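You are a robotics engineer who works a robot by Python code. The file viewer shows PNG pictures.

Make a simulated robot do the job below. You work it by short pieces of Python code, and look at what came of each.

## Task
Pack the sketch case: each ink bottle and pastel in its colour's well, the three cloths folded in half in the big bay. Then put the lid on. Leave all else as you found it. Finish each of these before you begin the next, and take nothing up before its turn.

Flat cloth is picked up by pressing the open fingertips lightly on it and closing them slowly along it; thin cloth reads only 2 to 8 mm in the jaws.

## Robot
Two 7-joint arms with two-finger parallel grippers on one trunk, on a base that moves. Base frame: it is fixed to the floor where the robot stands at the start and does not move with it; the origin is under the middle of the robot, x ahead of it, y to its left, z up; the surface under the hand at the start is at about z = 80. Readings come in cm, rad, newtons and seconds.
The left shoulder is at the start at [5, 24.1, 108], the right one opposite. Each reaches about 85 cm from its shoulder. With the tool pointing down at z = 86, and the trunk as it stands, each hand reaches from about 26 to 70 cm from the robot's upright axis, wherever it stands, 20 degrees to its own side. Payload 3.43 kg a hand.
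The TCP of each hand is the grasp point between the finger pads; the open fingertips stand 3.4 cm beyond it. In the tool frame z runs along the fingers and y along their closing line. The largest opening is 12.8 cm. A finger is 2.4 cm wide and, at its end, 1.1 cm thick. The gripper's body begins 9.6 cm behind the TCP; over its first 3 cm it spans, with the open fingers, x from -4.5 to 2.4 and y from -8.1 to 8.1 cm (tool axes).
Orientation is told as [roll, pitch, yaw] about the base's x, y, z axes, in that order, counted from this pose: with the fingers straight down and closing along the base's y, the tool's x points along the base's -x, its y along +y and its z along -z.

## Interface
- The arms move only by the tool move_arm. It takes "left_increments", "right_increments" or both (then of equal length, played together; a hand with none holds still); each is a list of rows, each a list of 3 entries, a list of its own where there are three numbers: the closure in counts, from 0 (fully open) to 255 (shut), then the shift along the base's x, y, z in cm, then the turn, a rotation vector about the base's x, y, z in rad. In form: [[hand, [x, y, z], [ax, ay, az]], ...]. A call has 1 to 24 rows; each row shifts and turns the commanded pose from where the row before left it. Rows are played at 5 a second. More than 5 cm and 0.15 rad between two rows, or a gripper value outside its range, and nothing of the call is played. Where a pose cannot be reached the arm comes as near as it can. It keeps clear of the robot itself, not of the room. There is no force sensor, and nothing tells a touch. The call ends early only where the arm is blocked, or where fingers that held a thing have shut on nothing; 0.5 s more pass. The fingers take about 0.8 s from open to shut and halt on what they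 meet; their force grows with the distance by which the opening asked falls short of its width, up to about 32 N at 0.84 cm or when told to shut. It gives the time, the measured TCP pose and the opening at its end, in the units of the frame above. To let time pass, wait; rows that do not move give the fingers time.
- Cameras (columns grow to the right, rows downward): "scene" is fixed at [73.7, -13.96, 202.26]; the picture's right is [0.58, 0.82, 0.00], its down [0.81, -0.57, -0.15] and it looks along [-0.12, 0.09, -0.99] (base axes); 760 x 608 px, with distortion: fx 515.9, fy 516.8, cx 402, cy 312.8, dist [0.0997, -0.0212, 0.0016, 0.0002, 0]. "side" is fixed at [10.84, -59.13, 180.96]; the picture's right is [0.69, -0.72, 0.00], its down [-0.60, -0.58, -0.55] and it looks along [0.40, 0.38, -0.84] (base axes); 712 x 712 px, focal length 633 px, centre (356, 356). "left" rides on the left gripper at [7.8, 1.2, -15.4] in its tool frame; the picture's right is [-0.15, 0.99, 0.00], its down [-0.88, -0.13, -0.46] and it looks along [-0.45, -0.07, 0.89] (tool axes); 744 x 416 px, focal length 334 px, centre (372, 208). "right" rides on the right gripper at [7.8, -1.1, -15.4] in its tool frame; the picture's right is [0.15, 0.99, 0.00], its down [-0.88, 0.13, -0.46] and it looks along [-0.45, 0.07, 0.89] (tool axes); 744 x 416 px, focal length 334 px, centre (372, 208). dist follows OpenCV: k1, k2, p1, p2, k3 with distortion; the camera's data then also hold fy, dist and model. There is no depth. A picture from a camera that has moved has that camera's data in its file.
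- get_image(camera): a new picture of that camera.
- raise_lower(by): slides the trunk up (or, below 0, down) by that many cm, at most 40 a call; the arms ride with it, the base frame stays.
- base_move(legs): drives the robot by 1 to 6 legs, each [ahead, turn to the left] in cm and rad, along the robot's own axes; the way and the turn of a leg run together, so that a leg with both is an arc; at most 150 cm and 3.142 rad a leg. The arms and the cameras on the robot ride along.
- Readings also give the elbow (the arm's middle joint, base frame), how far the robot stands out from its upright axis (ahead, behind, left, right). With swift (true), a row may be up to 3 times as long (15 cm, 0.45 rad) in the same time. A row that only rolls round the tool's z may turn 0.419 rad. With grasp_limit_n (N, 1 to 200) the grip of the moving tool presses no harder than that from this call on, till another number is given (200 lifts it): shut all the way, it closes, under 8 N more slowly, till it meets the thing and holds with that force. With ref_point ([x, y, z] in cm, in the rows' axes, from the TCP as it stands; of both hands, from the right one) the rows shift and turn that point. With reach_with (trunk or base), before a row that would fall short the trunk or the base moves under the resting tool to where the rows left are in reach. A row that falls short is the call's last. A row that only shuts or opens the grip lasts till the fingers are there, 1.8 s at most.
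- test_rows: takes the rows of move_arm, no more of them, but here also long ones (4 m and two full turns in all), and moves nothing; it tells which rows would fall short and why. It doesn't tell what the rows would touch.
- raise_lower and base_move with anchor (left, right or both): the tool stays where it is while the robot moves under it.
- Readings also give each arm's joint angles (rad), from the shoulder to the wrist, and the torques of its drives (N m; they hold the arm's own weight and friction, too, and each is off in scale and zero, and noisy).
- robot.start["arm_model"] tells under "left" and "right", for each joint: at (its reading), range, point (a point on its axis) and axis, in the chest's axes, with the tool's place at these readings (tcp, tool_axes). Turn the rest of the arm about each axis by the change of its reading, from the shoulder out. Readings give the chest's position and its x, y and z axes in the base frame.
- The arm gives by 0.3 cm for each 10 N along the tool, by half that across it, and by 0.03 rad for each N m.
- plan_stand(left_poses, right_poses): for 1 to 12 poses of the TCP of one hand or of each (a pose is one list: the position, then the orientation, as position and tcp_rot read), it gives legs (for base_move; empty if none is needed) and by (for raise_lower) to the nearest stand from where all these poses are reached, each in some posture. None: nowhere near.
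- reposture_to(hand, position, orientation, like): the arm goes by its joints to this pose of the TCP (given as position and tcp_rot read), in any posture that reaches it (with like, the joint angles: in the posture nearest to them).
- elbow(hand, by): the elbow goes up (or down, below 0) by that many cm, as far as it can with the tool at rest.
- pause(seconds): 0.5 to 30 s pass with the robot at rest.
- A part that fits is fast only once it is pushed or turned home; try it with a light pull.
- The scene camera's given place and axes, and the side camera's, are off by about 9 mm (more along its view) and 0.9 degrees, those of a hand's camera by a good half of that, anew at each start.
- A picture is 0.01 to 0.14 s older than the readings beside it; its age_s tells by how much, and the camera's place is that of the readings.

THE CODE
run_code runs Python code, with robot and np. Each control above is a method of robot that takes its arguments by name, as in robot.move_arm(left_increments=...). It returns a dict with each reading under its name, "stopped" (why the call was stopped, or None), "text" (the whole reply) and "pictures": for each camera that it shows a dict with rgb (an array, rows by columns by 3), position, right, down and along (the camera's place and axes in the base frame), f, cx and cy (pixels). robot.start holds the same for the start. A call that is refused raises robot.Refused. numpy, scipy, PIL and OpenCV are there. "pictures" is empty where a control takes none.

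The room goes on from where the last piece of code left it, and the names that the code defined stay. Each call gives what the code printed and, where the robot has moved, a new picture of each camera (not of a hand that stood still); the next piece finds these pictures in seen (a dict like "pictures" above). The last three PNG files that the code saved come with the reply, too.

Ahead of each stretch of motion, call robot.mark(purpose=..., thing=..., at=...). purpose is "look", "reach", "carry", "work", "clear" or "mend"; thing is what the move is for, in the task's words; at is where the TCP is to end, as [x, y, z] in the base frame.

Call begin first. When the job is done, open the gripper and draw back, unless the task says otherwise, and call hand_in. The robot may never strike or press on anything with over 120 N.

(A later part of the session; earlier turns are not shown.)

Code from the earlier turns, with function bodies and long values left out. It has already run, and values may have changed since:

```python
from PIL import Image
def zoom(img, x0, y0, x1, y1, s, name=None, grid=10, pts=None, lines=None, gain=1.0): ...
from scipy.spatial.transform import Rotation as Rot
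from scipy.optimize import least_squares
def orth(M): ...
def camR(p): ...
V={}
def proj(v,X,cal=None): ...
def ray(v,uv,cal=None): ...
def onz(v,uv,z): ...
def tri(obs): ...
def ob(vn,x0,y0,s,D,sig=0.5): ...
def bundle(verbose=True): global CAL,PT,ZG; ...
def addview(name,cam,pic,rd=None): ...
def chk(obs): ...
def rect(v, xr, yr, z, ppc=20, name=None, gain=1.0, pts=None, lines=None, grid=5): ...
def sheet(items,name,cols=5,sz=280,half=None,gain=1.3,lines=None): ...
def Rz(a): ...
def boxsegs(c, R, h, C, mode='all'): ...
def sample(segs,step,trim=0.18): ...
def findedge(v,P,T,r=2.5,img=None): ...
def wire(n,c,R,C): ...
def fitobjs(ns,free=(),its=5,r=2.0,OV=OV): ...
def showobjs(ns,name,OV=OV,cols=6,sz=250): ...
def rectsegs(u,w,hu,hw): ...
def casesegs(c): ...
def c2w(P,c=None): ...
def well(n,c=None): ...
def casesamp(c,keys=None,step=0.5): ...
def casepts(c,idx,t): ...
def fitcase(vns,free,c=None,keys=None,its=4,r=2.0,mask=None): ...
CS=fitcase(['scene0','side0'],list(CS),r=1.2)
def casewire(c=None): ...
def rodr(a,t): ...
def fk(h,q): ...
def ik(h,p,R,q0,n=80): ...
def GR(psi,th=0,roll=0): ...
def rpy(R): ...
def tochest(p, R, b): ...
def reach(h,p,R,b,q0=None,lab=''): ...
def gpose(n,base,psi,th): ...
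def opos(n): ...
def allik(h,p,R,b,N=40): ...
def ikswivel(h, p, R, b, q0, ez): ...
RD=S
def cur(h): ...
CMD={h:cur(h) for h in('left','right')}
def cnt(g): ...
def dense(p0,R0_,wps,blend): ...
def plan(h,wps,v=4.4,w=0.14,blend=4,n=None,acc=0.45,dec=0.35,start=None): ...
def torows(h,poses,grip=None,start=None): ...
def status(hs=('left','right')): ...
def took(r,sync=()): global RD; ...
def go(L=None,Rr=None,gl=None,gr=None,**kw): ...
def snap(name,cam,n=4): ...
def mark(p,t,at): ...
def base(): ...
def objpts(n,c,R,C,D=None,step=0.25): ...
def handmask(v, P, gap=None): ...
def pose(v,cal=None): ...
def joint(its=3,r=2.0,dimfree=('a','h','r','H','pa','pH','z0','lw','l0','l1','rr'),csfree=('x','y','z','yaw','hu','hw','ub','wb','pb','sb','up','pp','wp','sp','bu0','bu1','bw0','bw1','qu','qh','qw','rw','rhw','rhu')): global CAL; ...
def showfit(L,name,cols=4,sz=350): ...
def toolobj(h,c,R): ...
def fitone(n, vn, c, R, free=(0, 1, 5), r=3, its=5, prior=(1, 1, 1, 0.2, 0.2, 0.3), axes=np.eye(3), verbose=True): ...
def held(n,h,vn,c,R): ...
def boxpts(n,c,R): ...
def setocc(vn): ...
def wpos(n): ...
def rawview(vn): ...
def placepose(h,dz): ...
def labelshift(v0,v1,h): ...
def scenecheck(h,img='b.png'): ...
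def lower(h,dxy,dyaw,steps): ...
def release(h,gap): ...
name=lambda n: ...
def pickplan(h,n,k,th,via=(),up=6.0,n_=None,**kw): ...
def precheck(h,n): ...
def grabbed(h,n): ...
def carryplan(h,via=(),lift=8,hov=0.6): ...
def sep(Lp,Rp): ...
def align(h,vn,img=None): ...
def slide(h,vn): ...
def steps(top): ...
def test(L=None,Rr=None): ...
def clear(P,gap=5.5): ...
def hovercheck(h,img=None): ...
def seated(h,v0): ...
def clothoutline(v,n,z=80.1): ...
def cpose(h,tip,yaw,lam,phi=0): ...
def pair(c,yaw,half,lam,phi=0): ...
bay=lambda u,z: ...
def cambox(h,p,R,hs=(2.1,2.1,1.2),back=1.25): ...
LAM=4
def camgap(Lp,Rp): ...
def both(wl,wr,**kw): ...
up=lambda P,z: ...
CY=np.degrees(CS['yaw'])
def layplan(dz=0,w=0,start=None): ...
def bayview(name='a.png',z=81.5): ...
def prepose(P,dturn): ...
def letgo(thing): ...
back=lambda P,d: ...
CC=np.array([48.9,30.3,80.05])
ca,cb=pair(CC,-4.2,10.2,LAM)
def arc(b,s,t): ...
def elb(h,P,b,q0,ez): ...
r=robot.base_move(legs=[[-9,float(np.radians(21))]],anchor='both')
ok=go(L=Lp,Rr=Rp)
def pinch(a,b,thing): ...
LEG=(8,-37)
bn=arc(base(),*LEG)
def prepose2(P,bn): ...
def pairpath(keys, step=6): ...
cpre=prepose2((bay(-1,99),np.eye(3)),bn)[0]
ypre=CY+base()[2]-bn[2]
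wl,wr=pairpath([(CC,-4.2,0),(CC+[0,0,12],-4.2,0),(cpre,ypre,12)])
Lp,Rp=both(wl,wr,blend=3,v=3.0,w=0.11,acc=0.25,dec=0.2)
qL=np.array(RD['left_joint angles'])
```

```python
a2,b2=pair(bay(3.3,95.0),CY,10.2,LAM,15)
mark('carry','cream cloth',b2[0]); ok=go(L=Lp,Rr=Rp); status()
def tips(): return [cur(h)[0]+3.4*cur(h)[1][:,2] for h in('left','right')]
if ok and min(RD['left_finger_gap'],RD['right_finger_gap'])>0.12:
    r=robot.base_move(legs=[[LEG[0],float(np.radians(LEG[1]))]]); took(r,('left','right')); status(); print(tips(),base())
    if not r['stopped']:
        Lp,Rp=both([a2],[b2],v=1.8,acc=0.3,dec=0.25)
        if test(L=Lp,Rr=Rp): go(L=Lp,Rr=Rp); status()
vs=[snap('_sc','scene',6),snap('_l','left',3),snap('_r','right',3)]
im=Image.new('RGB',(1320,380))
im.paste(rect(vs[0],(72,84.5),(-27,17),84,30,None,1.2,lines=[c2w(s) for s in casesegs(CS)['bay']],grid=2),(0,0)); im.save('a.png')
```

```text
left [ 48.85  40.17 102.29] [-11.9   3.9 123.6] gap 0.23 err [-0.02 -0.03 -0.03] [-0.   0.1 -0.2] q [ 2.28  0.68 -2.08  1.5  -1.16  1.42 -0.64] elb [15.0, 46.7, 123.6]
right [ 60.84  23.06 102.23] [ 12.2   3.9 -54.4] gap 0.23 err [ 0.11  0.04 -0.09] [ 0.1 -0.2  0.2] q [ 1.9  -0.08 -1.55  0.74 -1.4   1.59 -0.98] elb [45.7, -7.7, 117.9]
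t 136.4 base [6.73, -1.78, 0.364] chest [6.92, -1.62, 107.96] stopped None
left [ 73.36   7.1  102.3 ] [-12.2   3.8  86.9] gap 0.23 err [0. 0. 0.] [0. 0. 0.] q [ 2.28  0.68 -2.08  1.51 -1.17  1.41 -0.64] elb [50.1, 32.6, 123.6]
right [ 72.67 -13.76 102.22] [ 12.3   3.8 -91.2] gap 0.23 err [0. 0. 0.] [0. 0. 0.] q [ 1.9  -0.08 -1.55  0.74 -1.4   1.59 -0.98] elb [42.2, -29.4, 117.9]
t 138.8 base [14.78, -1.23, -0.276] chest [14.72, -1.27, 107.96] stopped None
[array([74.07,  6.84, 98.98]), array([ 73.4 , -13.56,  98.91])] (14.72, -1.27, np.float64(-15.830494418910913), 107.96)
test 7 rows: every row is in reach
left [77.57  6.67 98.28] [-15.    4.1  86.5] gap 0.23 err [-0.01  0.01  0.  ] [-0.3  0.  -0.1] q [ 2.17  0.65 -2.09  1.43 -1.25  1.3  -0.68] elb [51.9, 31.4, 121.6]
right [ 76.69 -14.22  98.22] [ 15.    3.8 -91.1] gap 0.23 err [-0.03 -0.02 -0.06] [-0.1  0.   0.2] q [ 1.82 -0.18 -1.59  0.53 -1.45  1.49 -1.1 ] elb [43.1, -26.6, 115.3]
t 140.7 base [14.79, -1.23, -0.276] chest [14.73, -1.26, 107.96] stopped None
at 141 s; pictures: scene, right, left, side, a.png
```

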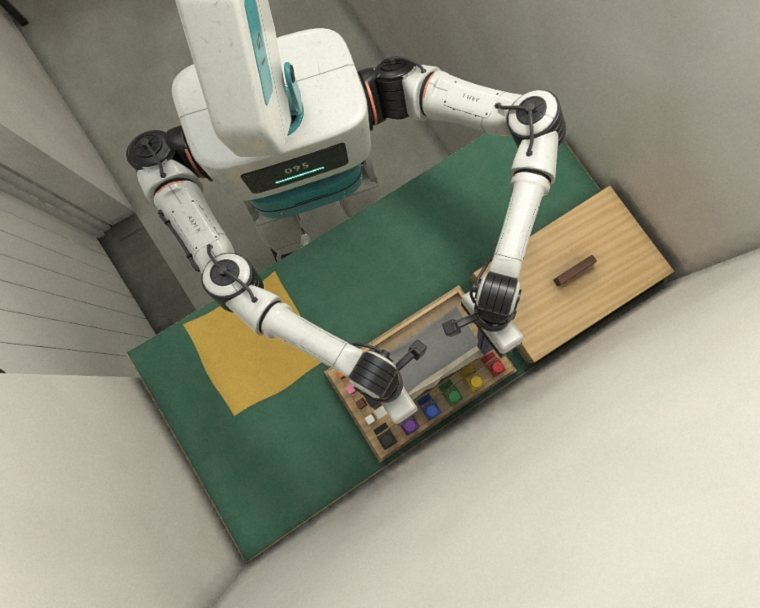

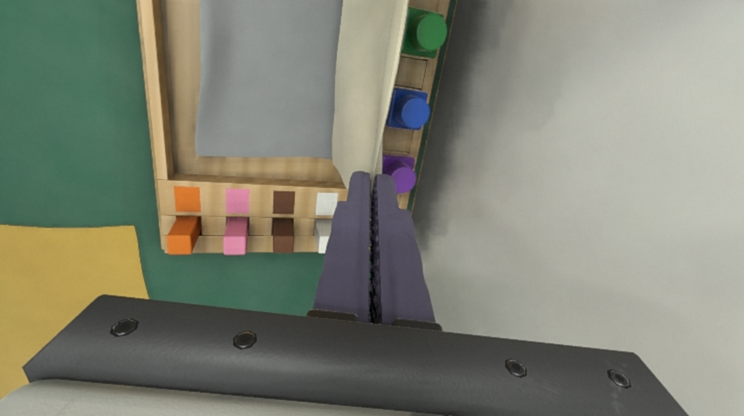

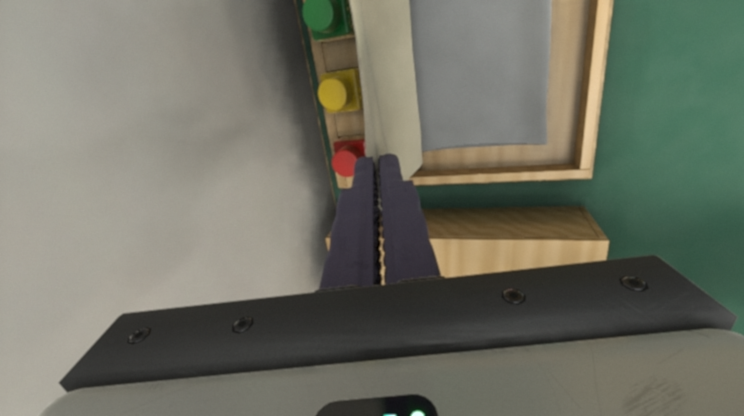

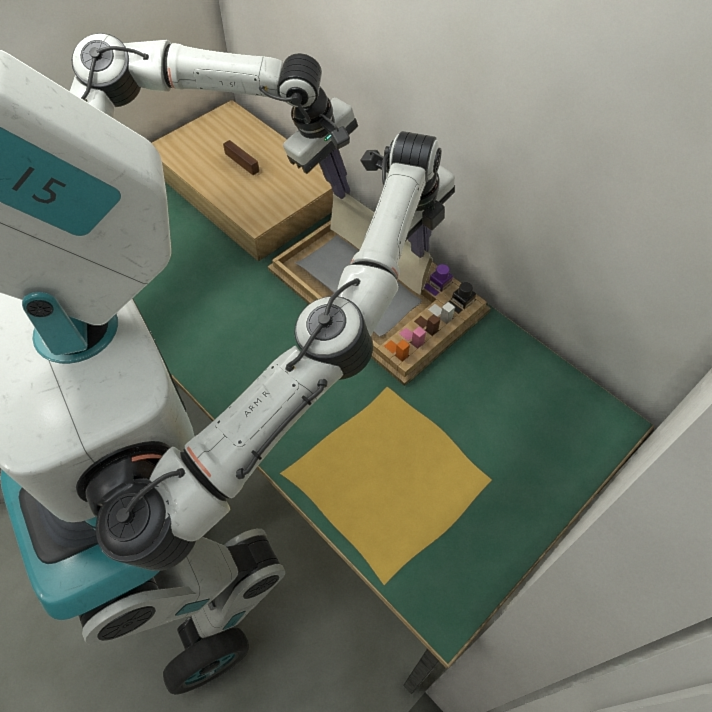

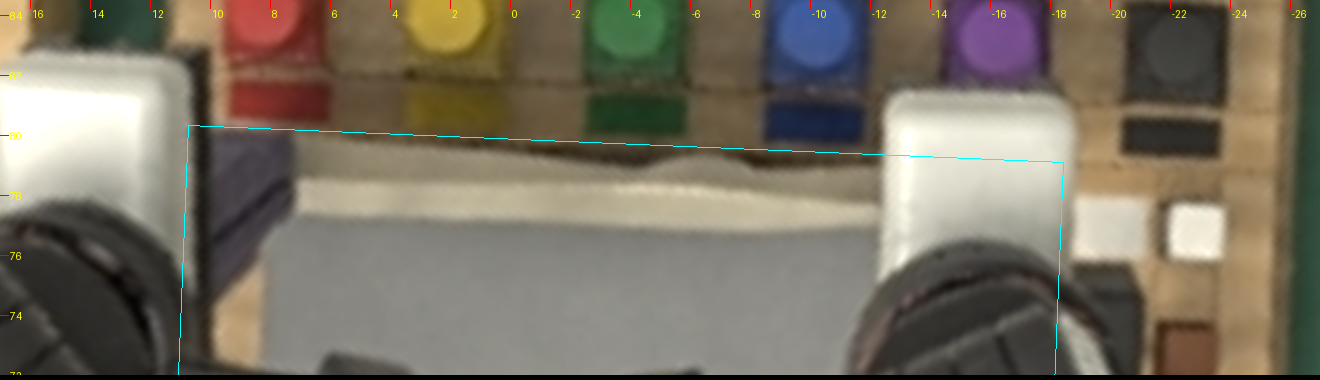

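```python
def layplan(W):
    PP=[pair(bay(u,z),CY,10.2,LAM,phi) for u,z,phi in W]
    return both([p[0] for p in PP],[p[1] for p in PP],blend=1.2,v=1.6,dec=0.3,acc=0.4)
Lp,Rp=layplan([(3.4,92.8,16),(1.3,91.7,18),(-1.5,89.6,21),(-4.5,86.6,24),(-6.7,84.1,27),(-7.6,83.0,28)])
if test(L=Lp,Rr=Rp):
    mark('work','cream cloth',Rp[-1][0]); go(L=Lp,Rr=Rp); status()
def bayview(name='a.png',z=81.8,vs=('scene','side')):
    im=Image.new('RGB',(900,525*len(vs)))
    for i,c in enumerate(vs): im.paste(rect(snap('_'+c,c,5),(61,82),(-21,15),z,25,None,1.15,lines=[c2w(s) for s in casesegs(CS)['bay']],grid=2),(0,525*i))
    im.save(name)
bayview(vs=('scene',))
```

```text
test 14 rows: every row is in reach
left [66.05  7.13 85.95] [-28.    3.7  85.9] gap 0.23 err [ 0.08 -0.01 -0.04] [-0.2  0.1  0.1] q [ 2.06  0.87 -2.18  2.2  -1.97  1.13  0.07] elb [50.8, 37.2, 116.9]
right [ 65.14 -13.72  86.04] [ 27.9   3.4 -90.5] gap 0.23 err [0.03 0.   0.05] [-0.1  0.2  0. ] q [ 1.73  0.29 -1.79  1.73 -1.9   1.15 -0.27] elb [39.8, -40.7, 112.4]
t 144.0 base [14.79, -1.23, -0.276] chest [14.73, -1.26, 107.98] stopped None
at 144 s; pictures: scene, right, left, side, a.png
```

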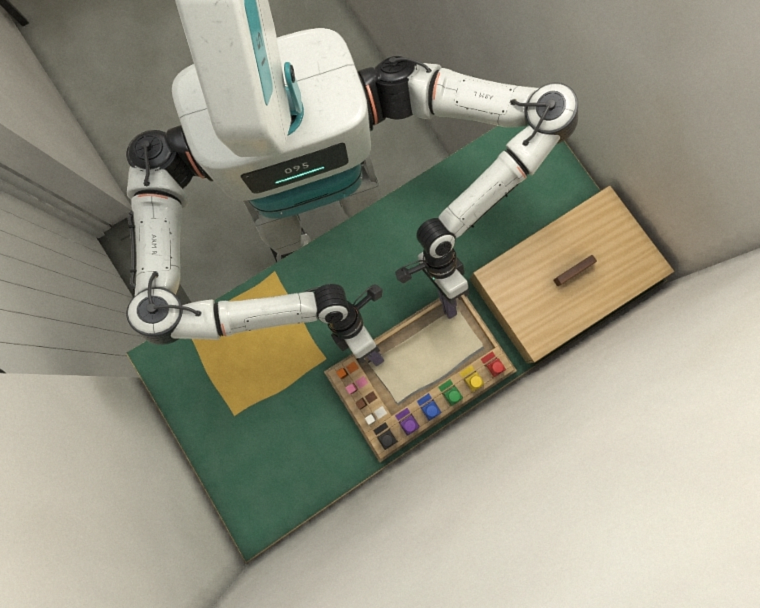

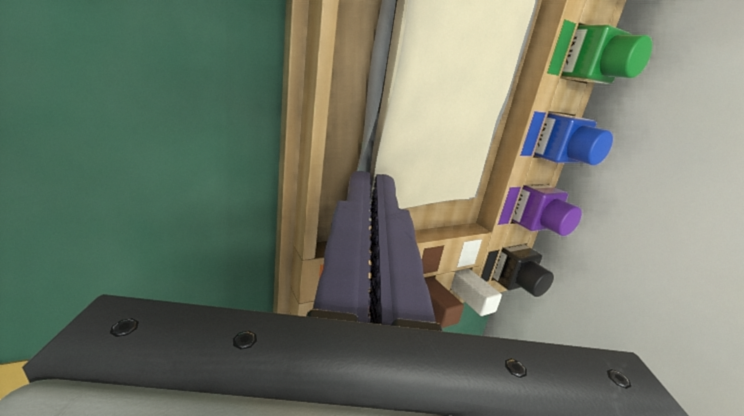

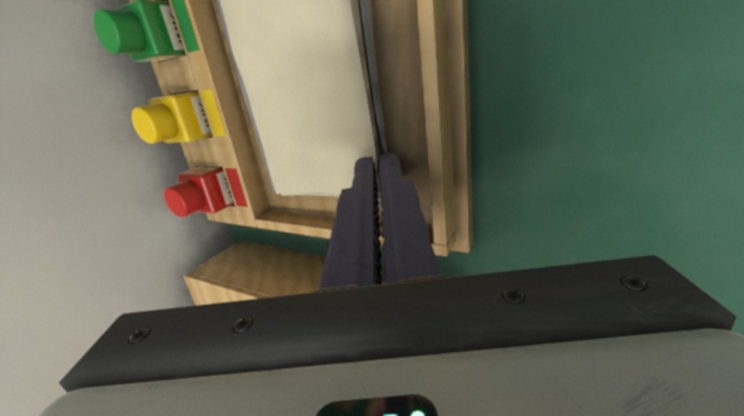

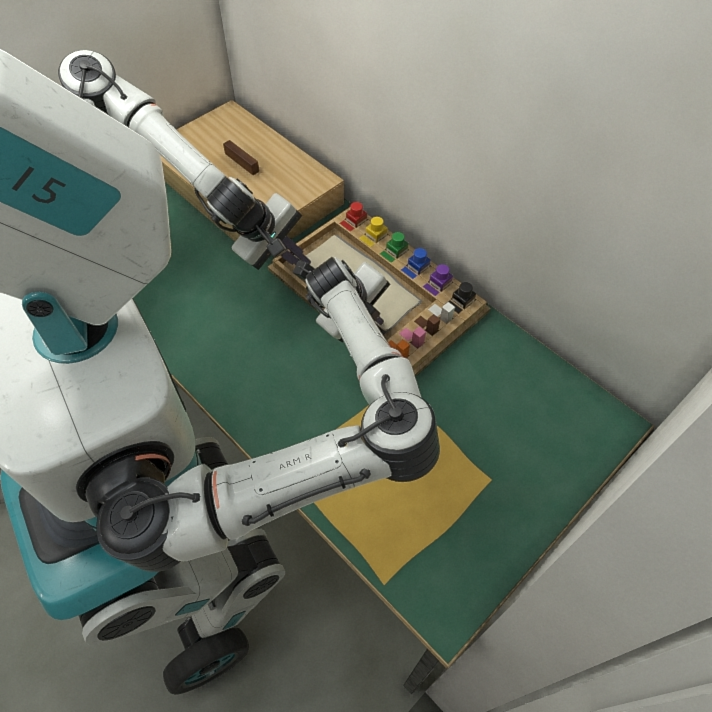

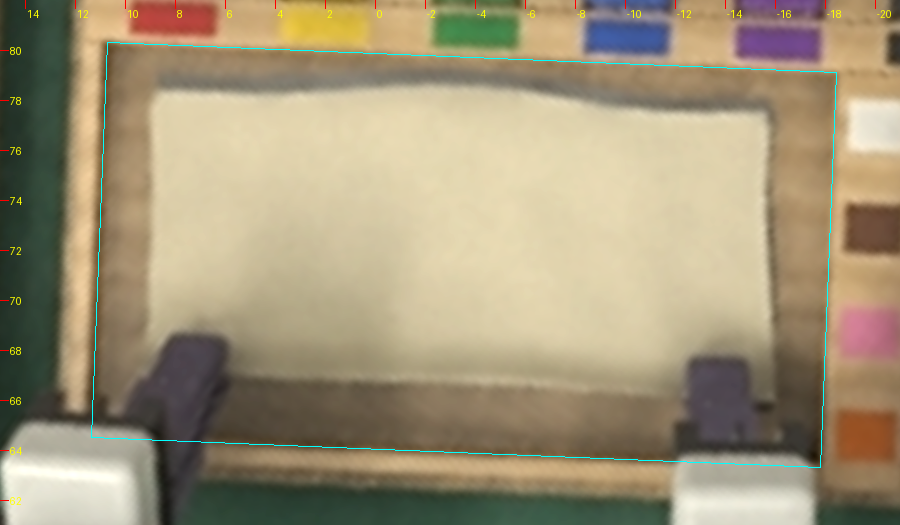

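```python
letgo('cream cloth')
CYL=np.array([46.05,-35.5,80.05]); ya,yb=pair(CYL,-4.2,10.2,LAM)
Lp,Rp=both([back(CMD['left'],3),up(back(CMD['left'],4),6),up(ya,8),up(ya,0.6)],[back(CMD['right'],3),up(back(CMD['right'],4),6),up(yb,8),up(yb,0.6)],blend=[1.5,3,4],acc=0.15,v=4.2,dec=0.25)
Lp+=[up(ya,0.25),ya];Rp+=[up(yb,0.25),yb]
camgap(Lp,Rp); clear(Rp); print([(p[0]+3.4*p[1][:,2]).round(0).tolist() for p in Rp])
if test(L=Lp,Rr=Rp):
    mark('reach','yellow cloth',yb[0]); G=[cnt(1.5)]*6+[cnt(5.0)]; ok=go(L=Lp,Rr=Rp,gl=G,gr=G); status(); print(RD['stands out'])
bayview()
```

```text
camera gap min 2.9
clear: back 17.3 right 8.5 left 60.2 lowest 80.0
[[67.0, -14.0, 83.0], [66.0, -14.0, 84.0], [66.0, -14.0, 86.0], [65.0, -14.0, 88.0], [65.0, -14.0, 90.0], [64.0, -16.0, 92.0], [62.0, -19.0, 92.0], [59.0, -23.0, 91.0], [57.0, -26.0, 91.0], [55.0, -30.0, 90.0], [53.0, -33.0, 90.0], [51.0, -37.0, 89.0], [49.0, -40.0, 89.0], [46.0, -44.0, 88.0], [45.0, -46.0, 85.0], [45.0, -46.0, 83.0], [45.0, -46.0, 81.0], [45.0, -46.0, 81.0], [45.0, -46.0, 80.0], [45.0, -46.0, 80.0]]
test 20 rows: every row is in reach
left [ 46.78 -25.11  83.62] [-0.1  4.2 85.9] gap 5.02 err [-0.03 -0.02  0.18] [-0.2 -0.1  0.1] q [ 1.84 -0.2  -1.88  1.43 -1.25  1.19  0.17] elb [51.9, 5.0, 115.6]
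right [ 45.29 -45.96  83.61] [  0.    3.9 -94. ] gap 5.05 err [ 0.   -0.05  0.17] [-0.1  0.   0.2] q [ 1.73  1.24 -1.79  1.89 -1.48  1.46 -1.13] elb [16.6, -56.6, 109.5]
t 148.9 base [14.79, -1.23, -0.276] chest [14.69, -1.23, 108.03] stopped None
[49.0, 28.0, 30.0, 59.0]
at 149 s; pictures: scene, right, left, side, a.png
```

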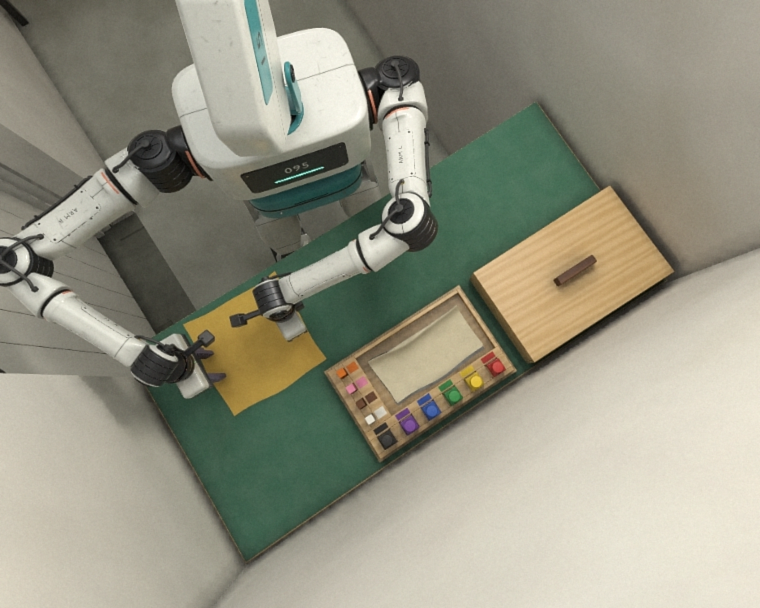

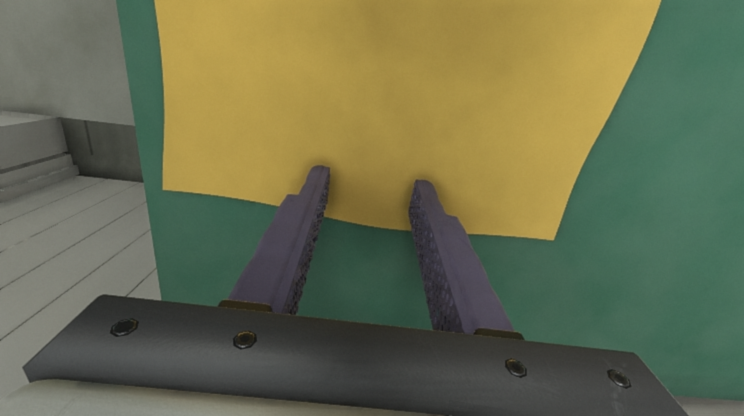

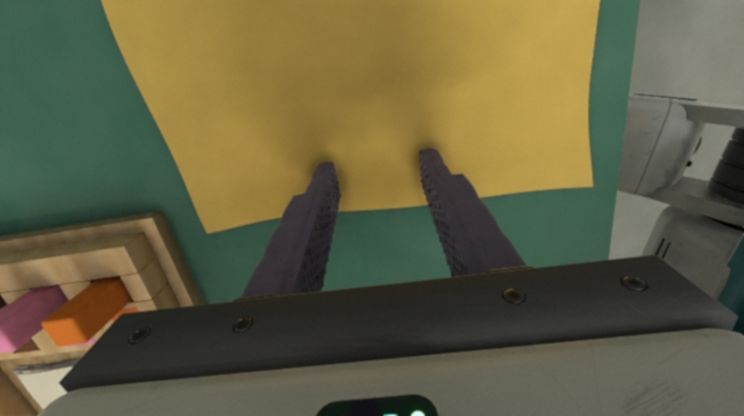

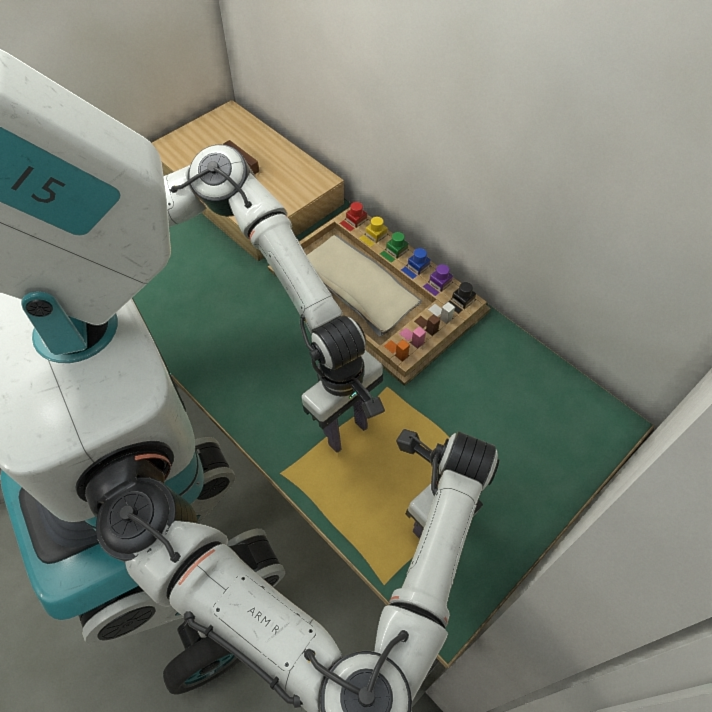

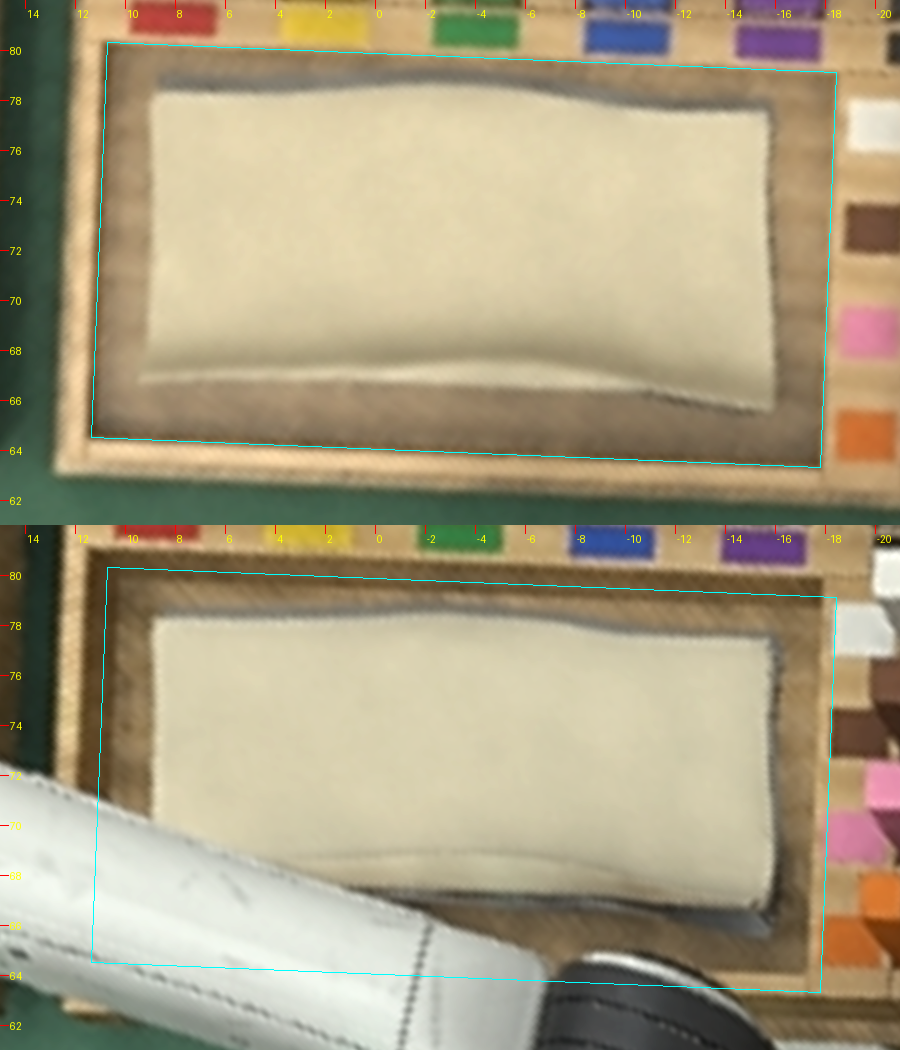

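```python
if pinch(ya,yb,'yellow cloth') and min(RD['left_finger_gap'],RD['right_finger_gap'])>0.12:
    a1,b1_=pair(CYL+[0,0,18.5],-4.2,10.2,LAM); am,bm=pair(bay(-1,99)+[0,-1,0],CY,10.2,LAM,13); a2,b2=pair(bay(3.3,95.5),CY,10.2,LAM,16)
    Lp,Rp=both([a1,am,a2],[b1_,bm,b2],blend=[6,3],v=3.4,dec=0.16,acc=0.25); camgap(Lp,Rp); clear(Rp,0)
    if test(L=Lp,Rr=Rp):
        mark('carry','yellow cloth',b2[0]); go(L=Lp,Rr=Rp); status()
        im=Image.new('RGB',(1320,380))
        im.paste(rect(snap('_sc','scene',6),(72,84.5),(-27,17),84,30,None,1.2,lines=[c2w(s) for s in casesegs(CS)['bay']],grid=2),(0,0)); im.save('a.png')
```

```text
touch [0.18 0.17]
left [ 46.72 -25.11  83.61] [ 0.   4.2 85.9] gap 0.23 err [-0.09 -0.02  0.25] [-0.2  0.   0.1] q [ 1.84 -0.2  -1.88  1.43 -1.25  1.19  0.17] elb [51.89, 5.0, 115.5]
right [ 45.3  -45.92  83.61] [  0.1   4.  -94.3] gap 0.23 err [ 0.01 -0.01  0.25] [ 0.  -0.1 -0.1] q [ 1.73  1.24 -1.79  1.89 -1.48  1.46 -1.13] elb [16.6, -56.6, 109.5]
t 152.7 base [14.79, -1.23, -0.276] chest [14.68, -1.22, 108.02] stopped None
camera gap min 2.8
clear: back 7.4 right 8.5 left 60.2 lowest 80.4
test 24 rows: every row is in reach
left [77.49  6.65 98.7 ] [-16.2   3.7  86.4] gap 0.23 err [-0.03 -0.01 -0.06] [ 0.1 -0.2 -0.1] q [ 2.02  0.71 -1.83  1.45 -1.43  1.43 -0.63] elb [52.9, 32.4, 118.3]
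right [ 76.62 -14.19  98.78] [ 16.    3.7 -91.3] gap 0.23 err [-0.04  0.01  0.02] [-0.1  0.1 -0. ] q [ 1.84 -0.16 -1.64  0.58 -1.4   1.46 -1.07] elb [42.9, -27.2, 116.1]
t 158.0 base [14.79, -1.23, -0.276] chest [14.72, -1.26, 107.99] stopped None
at 158 s; pictures: scene, right, left, side, a.png
```

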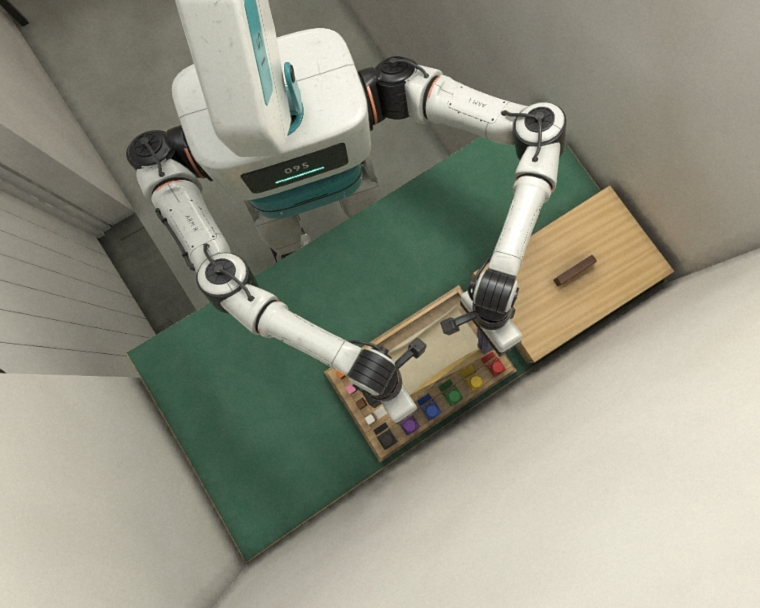

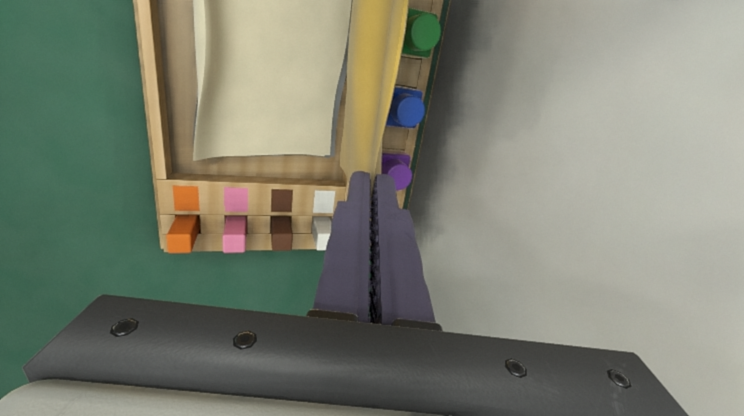

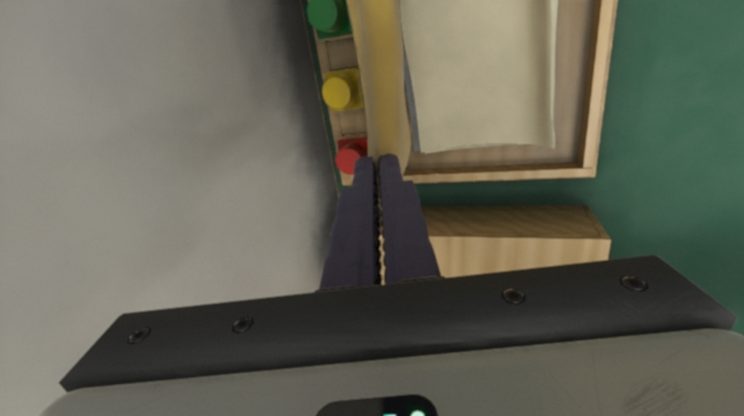

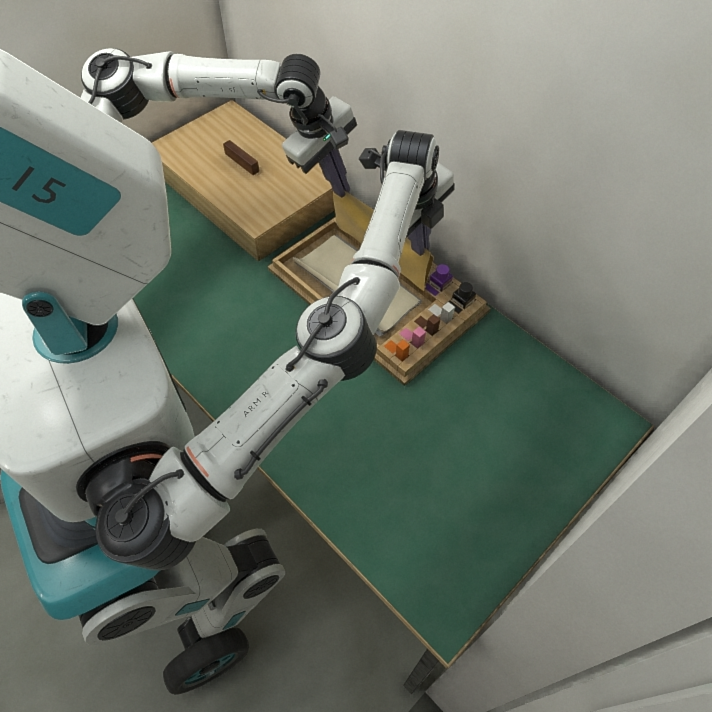

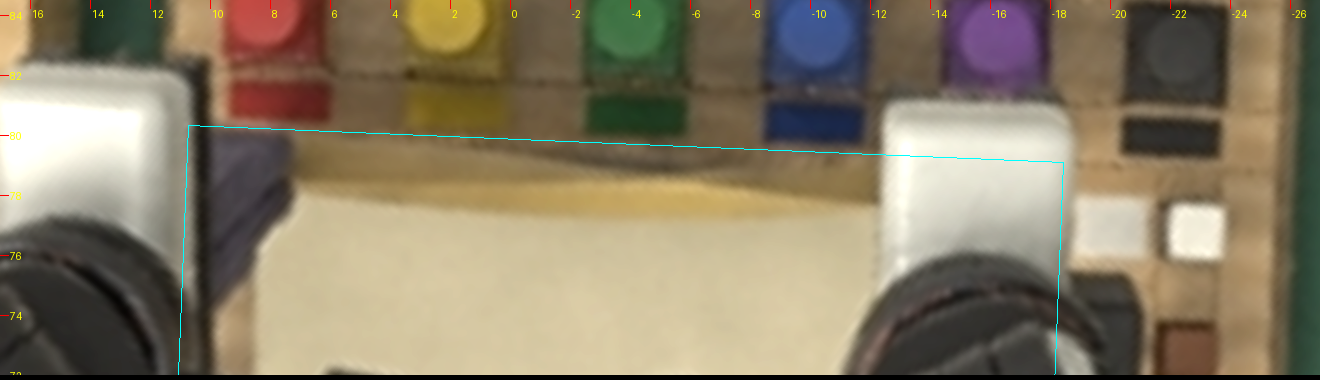

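```python
Lp,Rp=layplan([(2.9,93.4,17),(0.9,92.3,20),(-2.0,90.2,24),(-5.1,87.2,29),(-7.2,84.8,34),(-8.2,83.55,36)])
if test(L=Lp,Rr=Rp):
    mark('work','yellow cloth',Rp[-1][0]); go(L=Lp,Rr=Rp); status(); print(tips())
bayview(z=82.3,vs=('scene',))
```

```text
test 15 rows: every row is in reach
left [64.96  7.18 86.3 ] [-36.    3.5  85.1] gap 0.23 err [-0.01  0.    0.01] [-0.3  0.1 -0.2] q [ 1.9   0.94 -2.04  2.34 -2.22  1.29  0.18] elb [50.9, 38.5, 113.4]
right [ 64.12 -13.7   86.3 ] [ 36.2   3.4 -89.7] gap 0.23 err [ 0.01 -0.02  0.01] [ 0.1 -0.1  0.3] q [ 1.82  0.31 -1.92  1.89 -2.09  1.06 -0.04] elb [39.1, -41.2, 114.7]
t 162.6 base [14.79, -1.23, -0.276] chest [14.72, -1.26, 107.87] stopped None
[array([66.94,  6.84, 83.55]), array([ 66.13, -13.53,  83.56])]
at 163 s; pictures: scene, right, left, side, a.png
```

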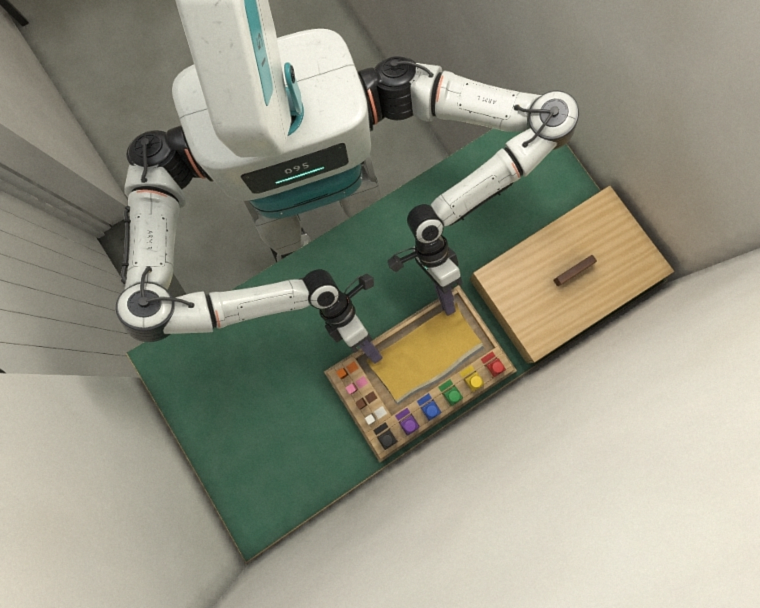

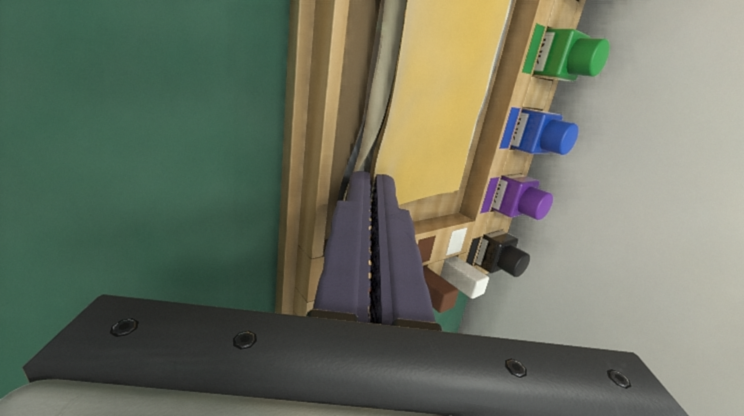

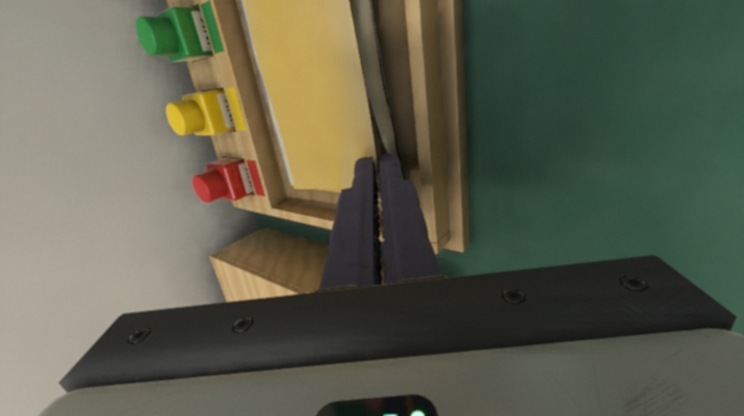

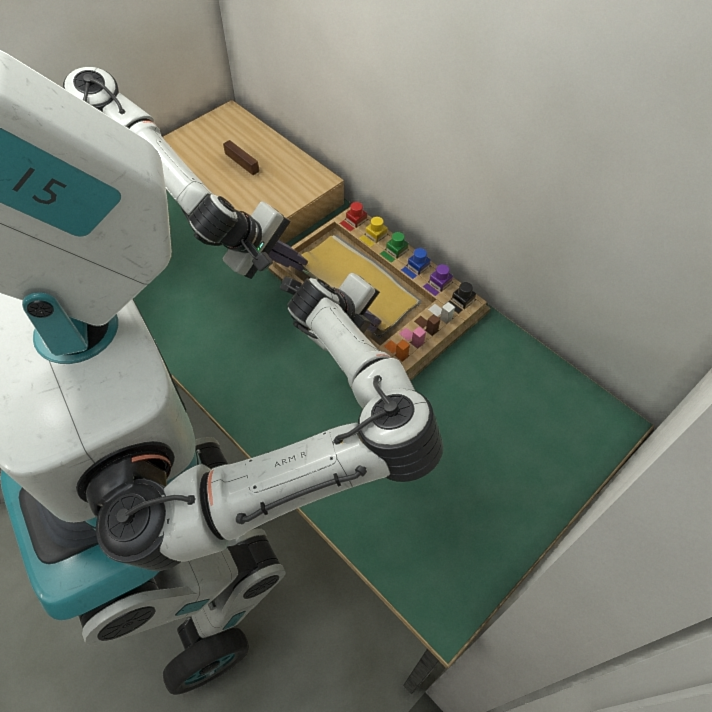

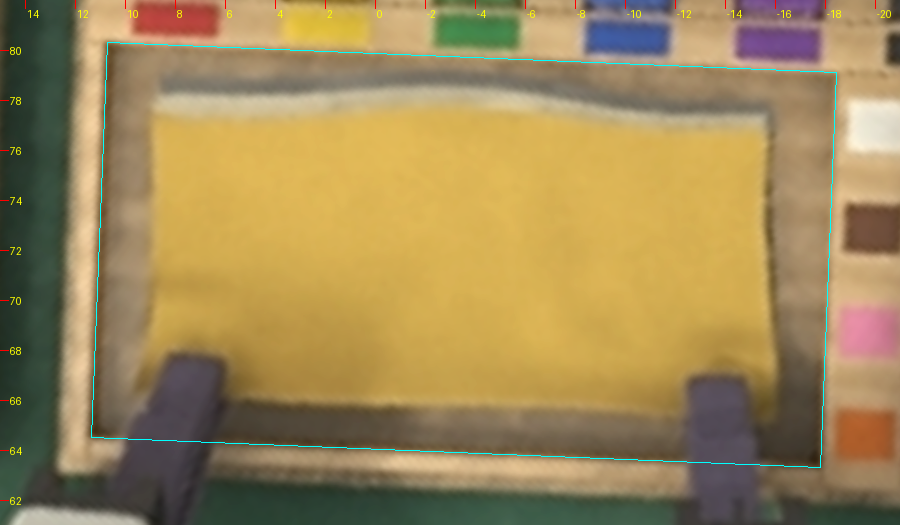

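```python
LD=dict(x=76.3,y=35.0,z=86.65,yaw=np.radians(-2.3),rx=0.,ry=0.,hu=12.27,hw=19.35,H=6.7,ku=0.,kw=0.,khu=0.95,khw=5.0,kH=2.7)
def lidR(d): return Rz(d['yaw'])@Rot.from_rotvec([d['rx'],d['ry'],0]).as_matrix()
def lidsamp(d,C):
    R=lidR(d);c=np.array([d['x'],d['y'],d['z']]); h=np.array([d['hu'],d['hw'],d['H']/2]); k=np.array([d['khu'],d['khw'],d['kH']/2])
    P,T=sample(boxsegs(c-R@[0,0,h[2]],R,h,C,'all'),0.7,0.4); P2,T2=sample(boxsegs(c+R@[d['ku'],d['kw'],k[2]],R,k,C,'sil'),0.4,0.3); U=P/h;U2=P2/k
    def f(d): return np.r_[(U-[0,0,1])*[d['hu'],d['hw'],d['H']/2],(U2+[0,0,1])*[d['khu'],d['khw'],d['kH']/2]+[d['ku'],d['kw'],0]]@lidR(d).T+[d['x'],d['y'],d['z']]
    return f,np.r_[T,T2]@R.T,np.r_[np.ones(len(P),bool),np.zeros(len(P2),bool)]
def fitlid(vns,free,d,r=2,its=4,handle=True,prior=None,show=None):
    d=dict(d); d0=dict(d)
    for it in range(its):
        M=[]
        for vn in vns:
            v=V[vn]; f,T,body=lidsamp(d,pose(v)[0]); P=f(d); e,n,ok,g=findedge(v,P,T,r*(2 if 'tcp' in v else 1)); ok&=handmask(v,P)&(g>5)&(body|handle); M.append((v,f,e,n,ok))
        def res(x):
            q=dict(d);q.update(zip(free,x)); return np.concatenate([((proj(v,f(q))-e)*n).sum(1)[ok] for v,f,e,n,ok in M])
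        s=least_squares(res,[d[k] for k in free],loss='cauchy',f_scale=0.35); d.update(zip(free,s.x))
    print({k:round(float(np.degrees(d[k]) if k in('yaw','rx','ry') else d[k]),2) for k in free},'med %.2f'%np.median(np.abs(s.fun)),[int(m[4].sum()) for m in M])
    return d
def lidwire(d,v):
    f,T,b=lidsamp(d,pose(v)[0]); P=f(d); C,R=pose(v); return [proj(v,np.array([p-.15*t,p+.15*t])) for p,t in zip(P,T) if (p-C)@R[:,2]>3]
LD=fitlid(['scene0','scene8','side0','side8'],['x','y','z','yaw','hu','hw','H','ku','kw','khu','khw','kH'],LD)
LD=fitlid(['scene0','side0','_side','left4','left0','right4'],['x','y','z','yaw','hu','hw','H','ku','kw','khu','khw','kH'],LD,r=1.2)
letgo('yellow cloth')
hc=np.array([LD['x'],LD['y'],LD['z']])+lidR(LD)@[LD['ku'],LD['kw'],0]; RL=GR(np.degrees(LD['yaw'])+90,0); pl=hc+[0,0,3.4+0.5]; print('handle',hc)
PR=(np.array([48,-28,92.]),GR(22,32))
Lp=plan('left',[back(CMD['left'],3),up(back(CMD['left'],4),7.5),(pl+[0,0,7],RL),(pl+[0,0,4],RL)],blend=[1.5,4,1.5],acc=0.15,v=4.2,dec=0.3)
Rp=plan('right',[back(CMD['right'],3),up(back(CMD['right'],4),7),(np.array([54,-21,95.]),GR(-45,20,20)),PR],blend=[1.5,3,5],acc=0.15,v=4.2,dec=0.3)
print(len(Lp),len(Rp)); camgap(Lp,Rp); sep(Lp,Rp); clear(Lp); print([(p[0]+3.4*p[1][:,2]).round(0).tolist() for p in Lp]);print([(p[0]+3.4*p[1][:,2]).round(0).tolist() for p in Rp]); test(L=Lp,Rr=Rp)
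zoom(V['_side']['rgb'],135,90,355,270,4,'a.png',0,lines=lidwire(LD,V['_side']));
```

```text
{'x': 76.31, 'y': 35.03, 'z': 86.78, 'yaw': -2.35, 'hu': 12.39, 'hw': 19.36, 'H': 6.81, 'ku': -0.07, 'kw': -0.02, 'khu': 0.87, 'khw': 4.85, 'kH': 3.01} med 0.10 [303, 295, 334, 334]
{'x': 76.32, 'y': 35.05, 'z': 86.76, 'yaw': -2.4, 'hu': 12.38, 'hw': 19.38, 'H': 6.8, 'ku': -0.02, 'kw': -0.08, 'khu': 0.81, 'khw': 4.9, 'kH': 3.02} med 0.10 [303, 311, 296, 117, 46, 62]
handle [76.3  34.98 86.76]
16 21
camera gap min 2.9
hand gaps [ 3  3  3  3  4  6 12 19 23 29 34 40 46 50 51 52 53 55 56 57 57]
clear: back 6.9 right 59.9 left 15.4 lowest 81.0
[[67.0, 7.0, 84.0], [66.0, 7.0, 85.0], [66.0, 7.0, 86.0], [65.0, 7.0, 88.0], [65.0, 7.0, 90.0], [65.0, 8.0, 93.0], [66.0, 11.0, 94.0], [68.0, 15.0, 94.0], [69.0, 18.0, 94.0], [71.0, 22.0, 94.0], [72.0, 25.0, 94.0], [74.0, 29.0, 94.0], [75.0, 32.0, 94.0], [76.0, 35.0, 94.0], [76.0, 35.0, 92.0], [76.0, 35.0, 91.0]]
[[66.0, -14.0, 84.0], [65.0, -14.0, 85.0], [65.0, -14.0, 86.0], [64.0, -14.0, 88.0], [64.0, -14.0, 91.0], [63.0, -14.0, 93.0], [62.0, -16.0, 93.0], [60.0, -17.0, 93.0], [59.0, -18.0, 93.0], [58.0, -19.0, 92.0], [57.0, -20.0, 92.0], [56.0, -21.0, 92.0], [55.0, -22.0, 92.0], [54.0, -23.0, 91.0], [53.0, -24.0, 91.0], [52.0, -24.0, 90.0], [52.0, -25.0, 90.0], [51.0, -26.0, 90.0], [50.0, -27.0, 89.0], [50.0, -27.0, 89.0], [50.0, -27.0, 89.0]]
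test 21 rows: every row is in reach
at 164 s; pictures: scene, right, left, side, a.png
```

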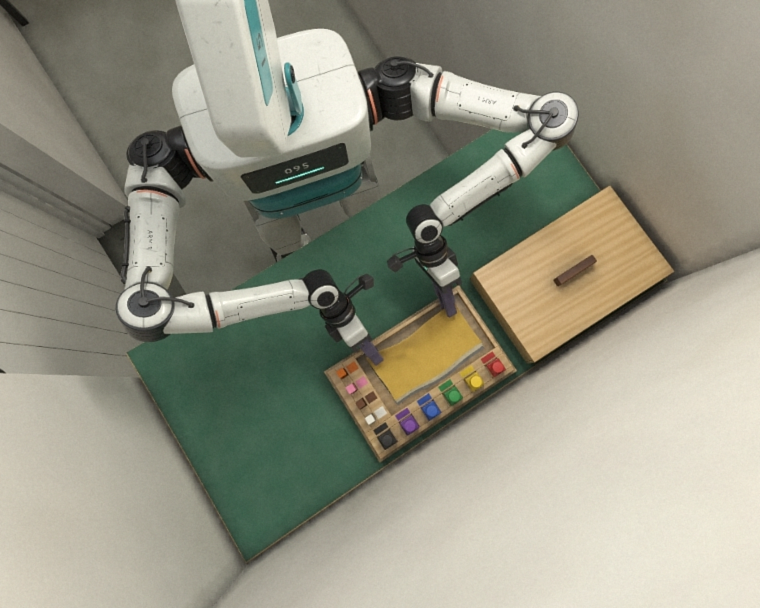

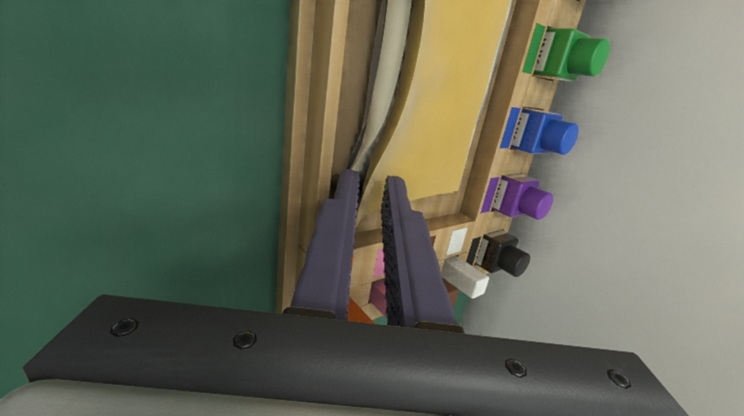

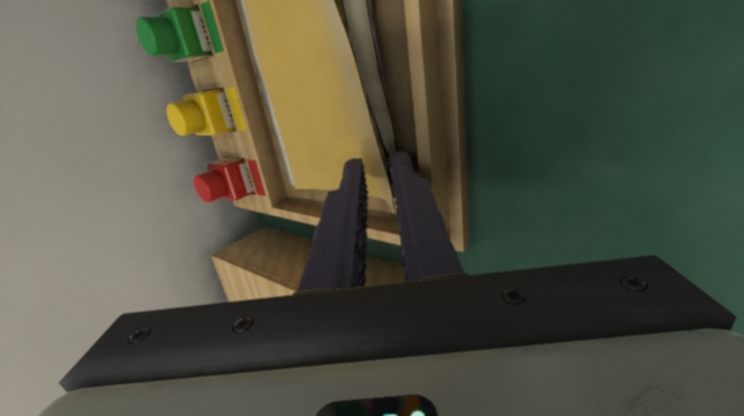

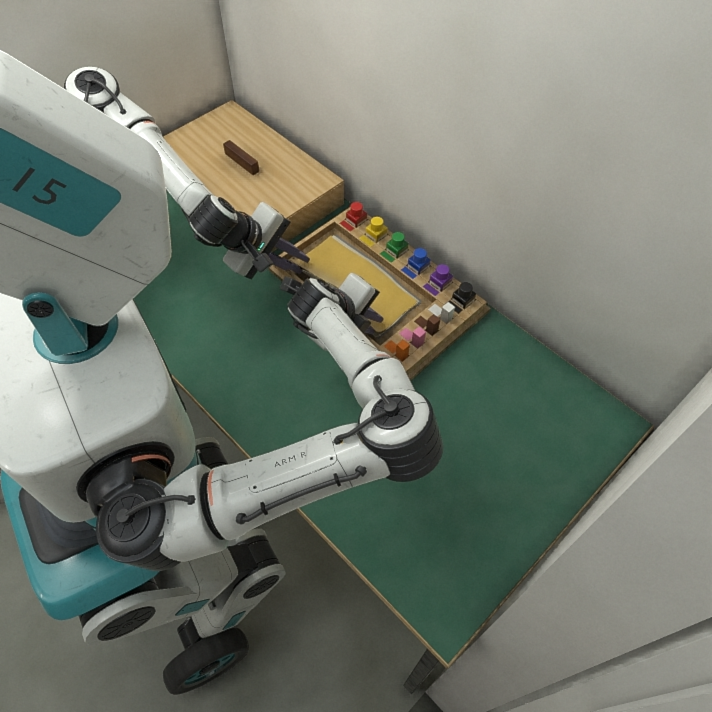

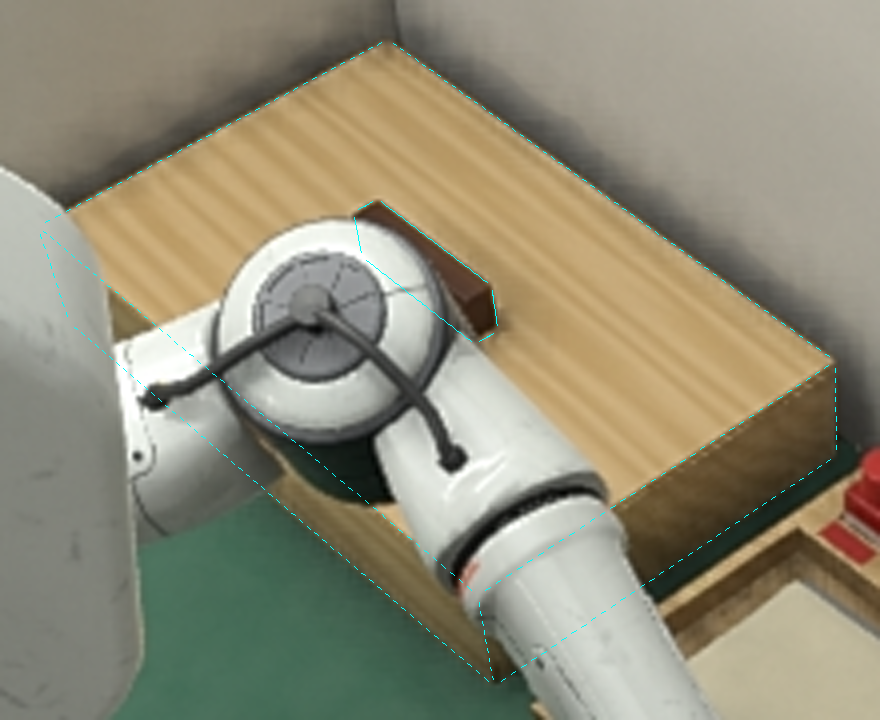

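```python
vl,vr,vc=snap('_l','left',4),snap('_r','right',4),snap('_sc','scene',8)
im=Image.new('RGB',(1400,1250))
im.paste(rect(vc,(61,75),(-21,15),84,30,None,1.3,lines=[c2w(s) for s in casesegs(CS)['bay']],grid=2),(0,0))
im.paste(zoom(vl['rgb'],290,0,465,205,4,None,20,gain=1.6),(0,425)); im.paste(zoom(vr['rgb'],310,0,485,205,4,None,20,gain=1.2),(700,425)); im.save('a.png')
print(pose(vl)[0],pose(vr)[0])
```

```text
[54.49  1.24 98.97] [54.1  -6.32 98.49]
at 164 s; pictures: a.png
```

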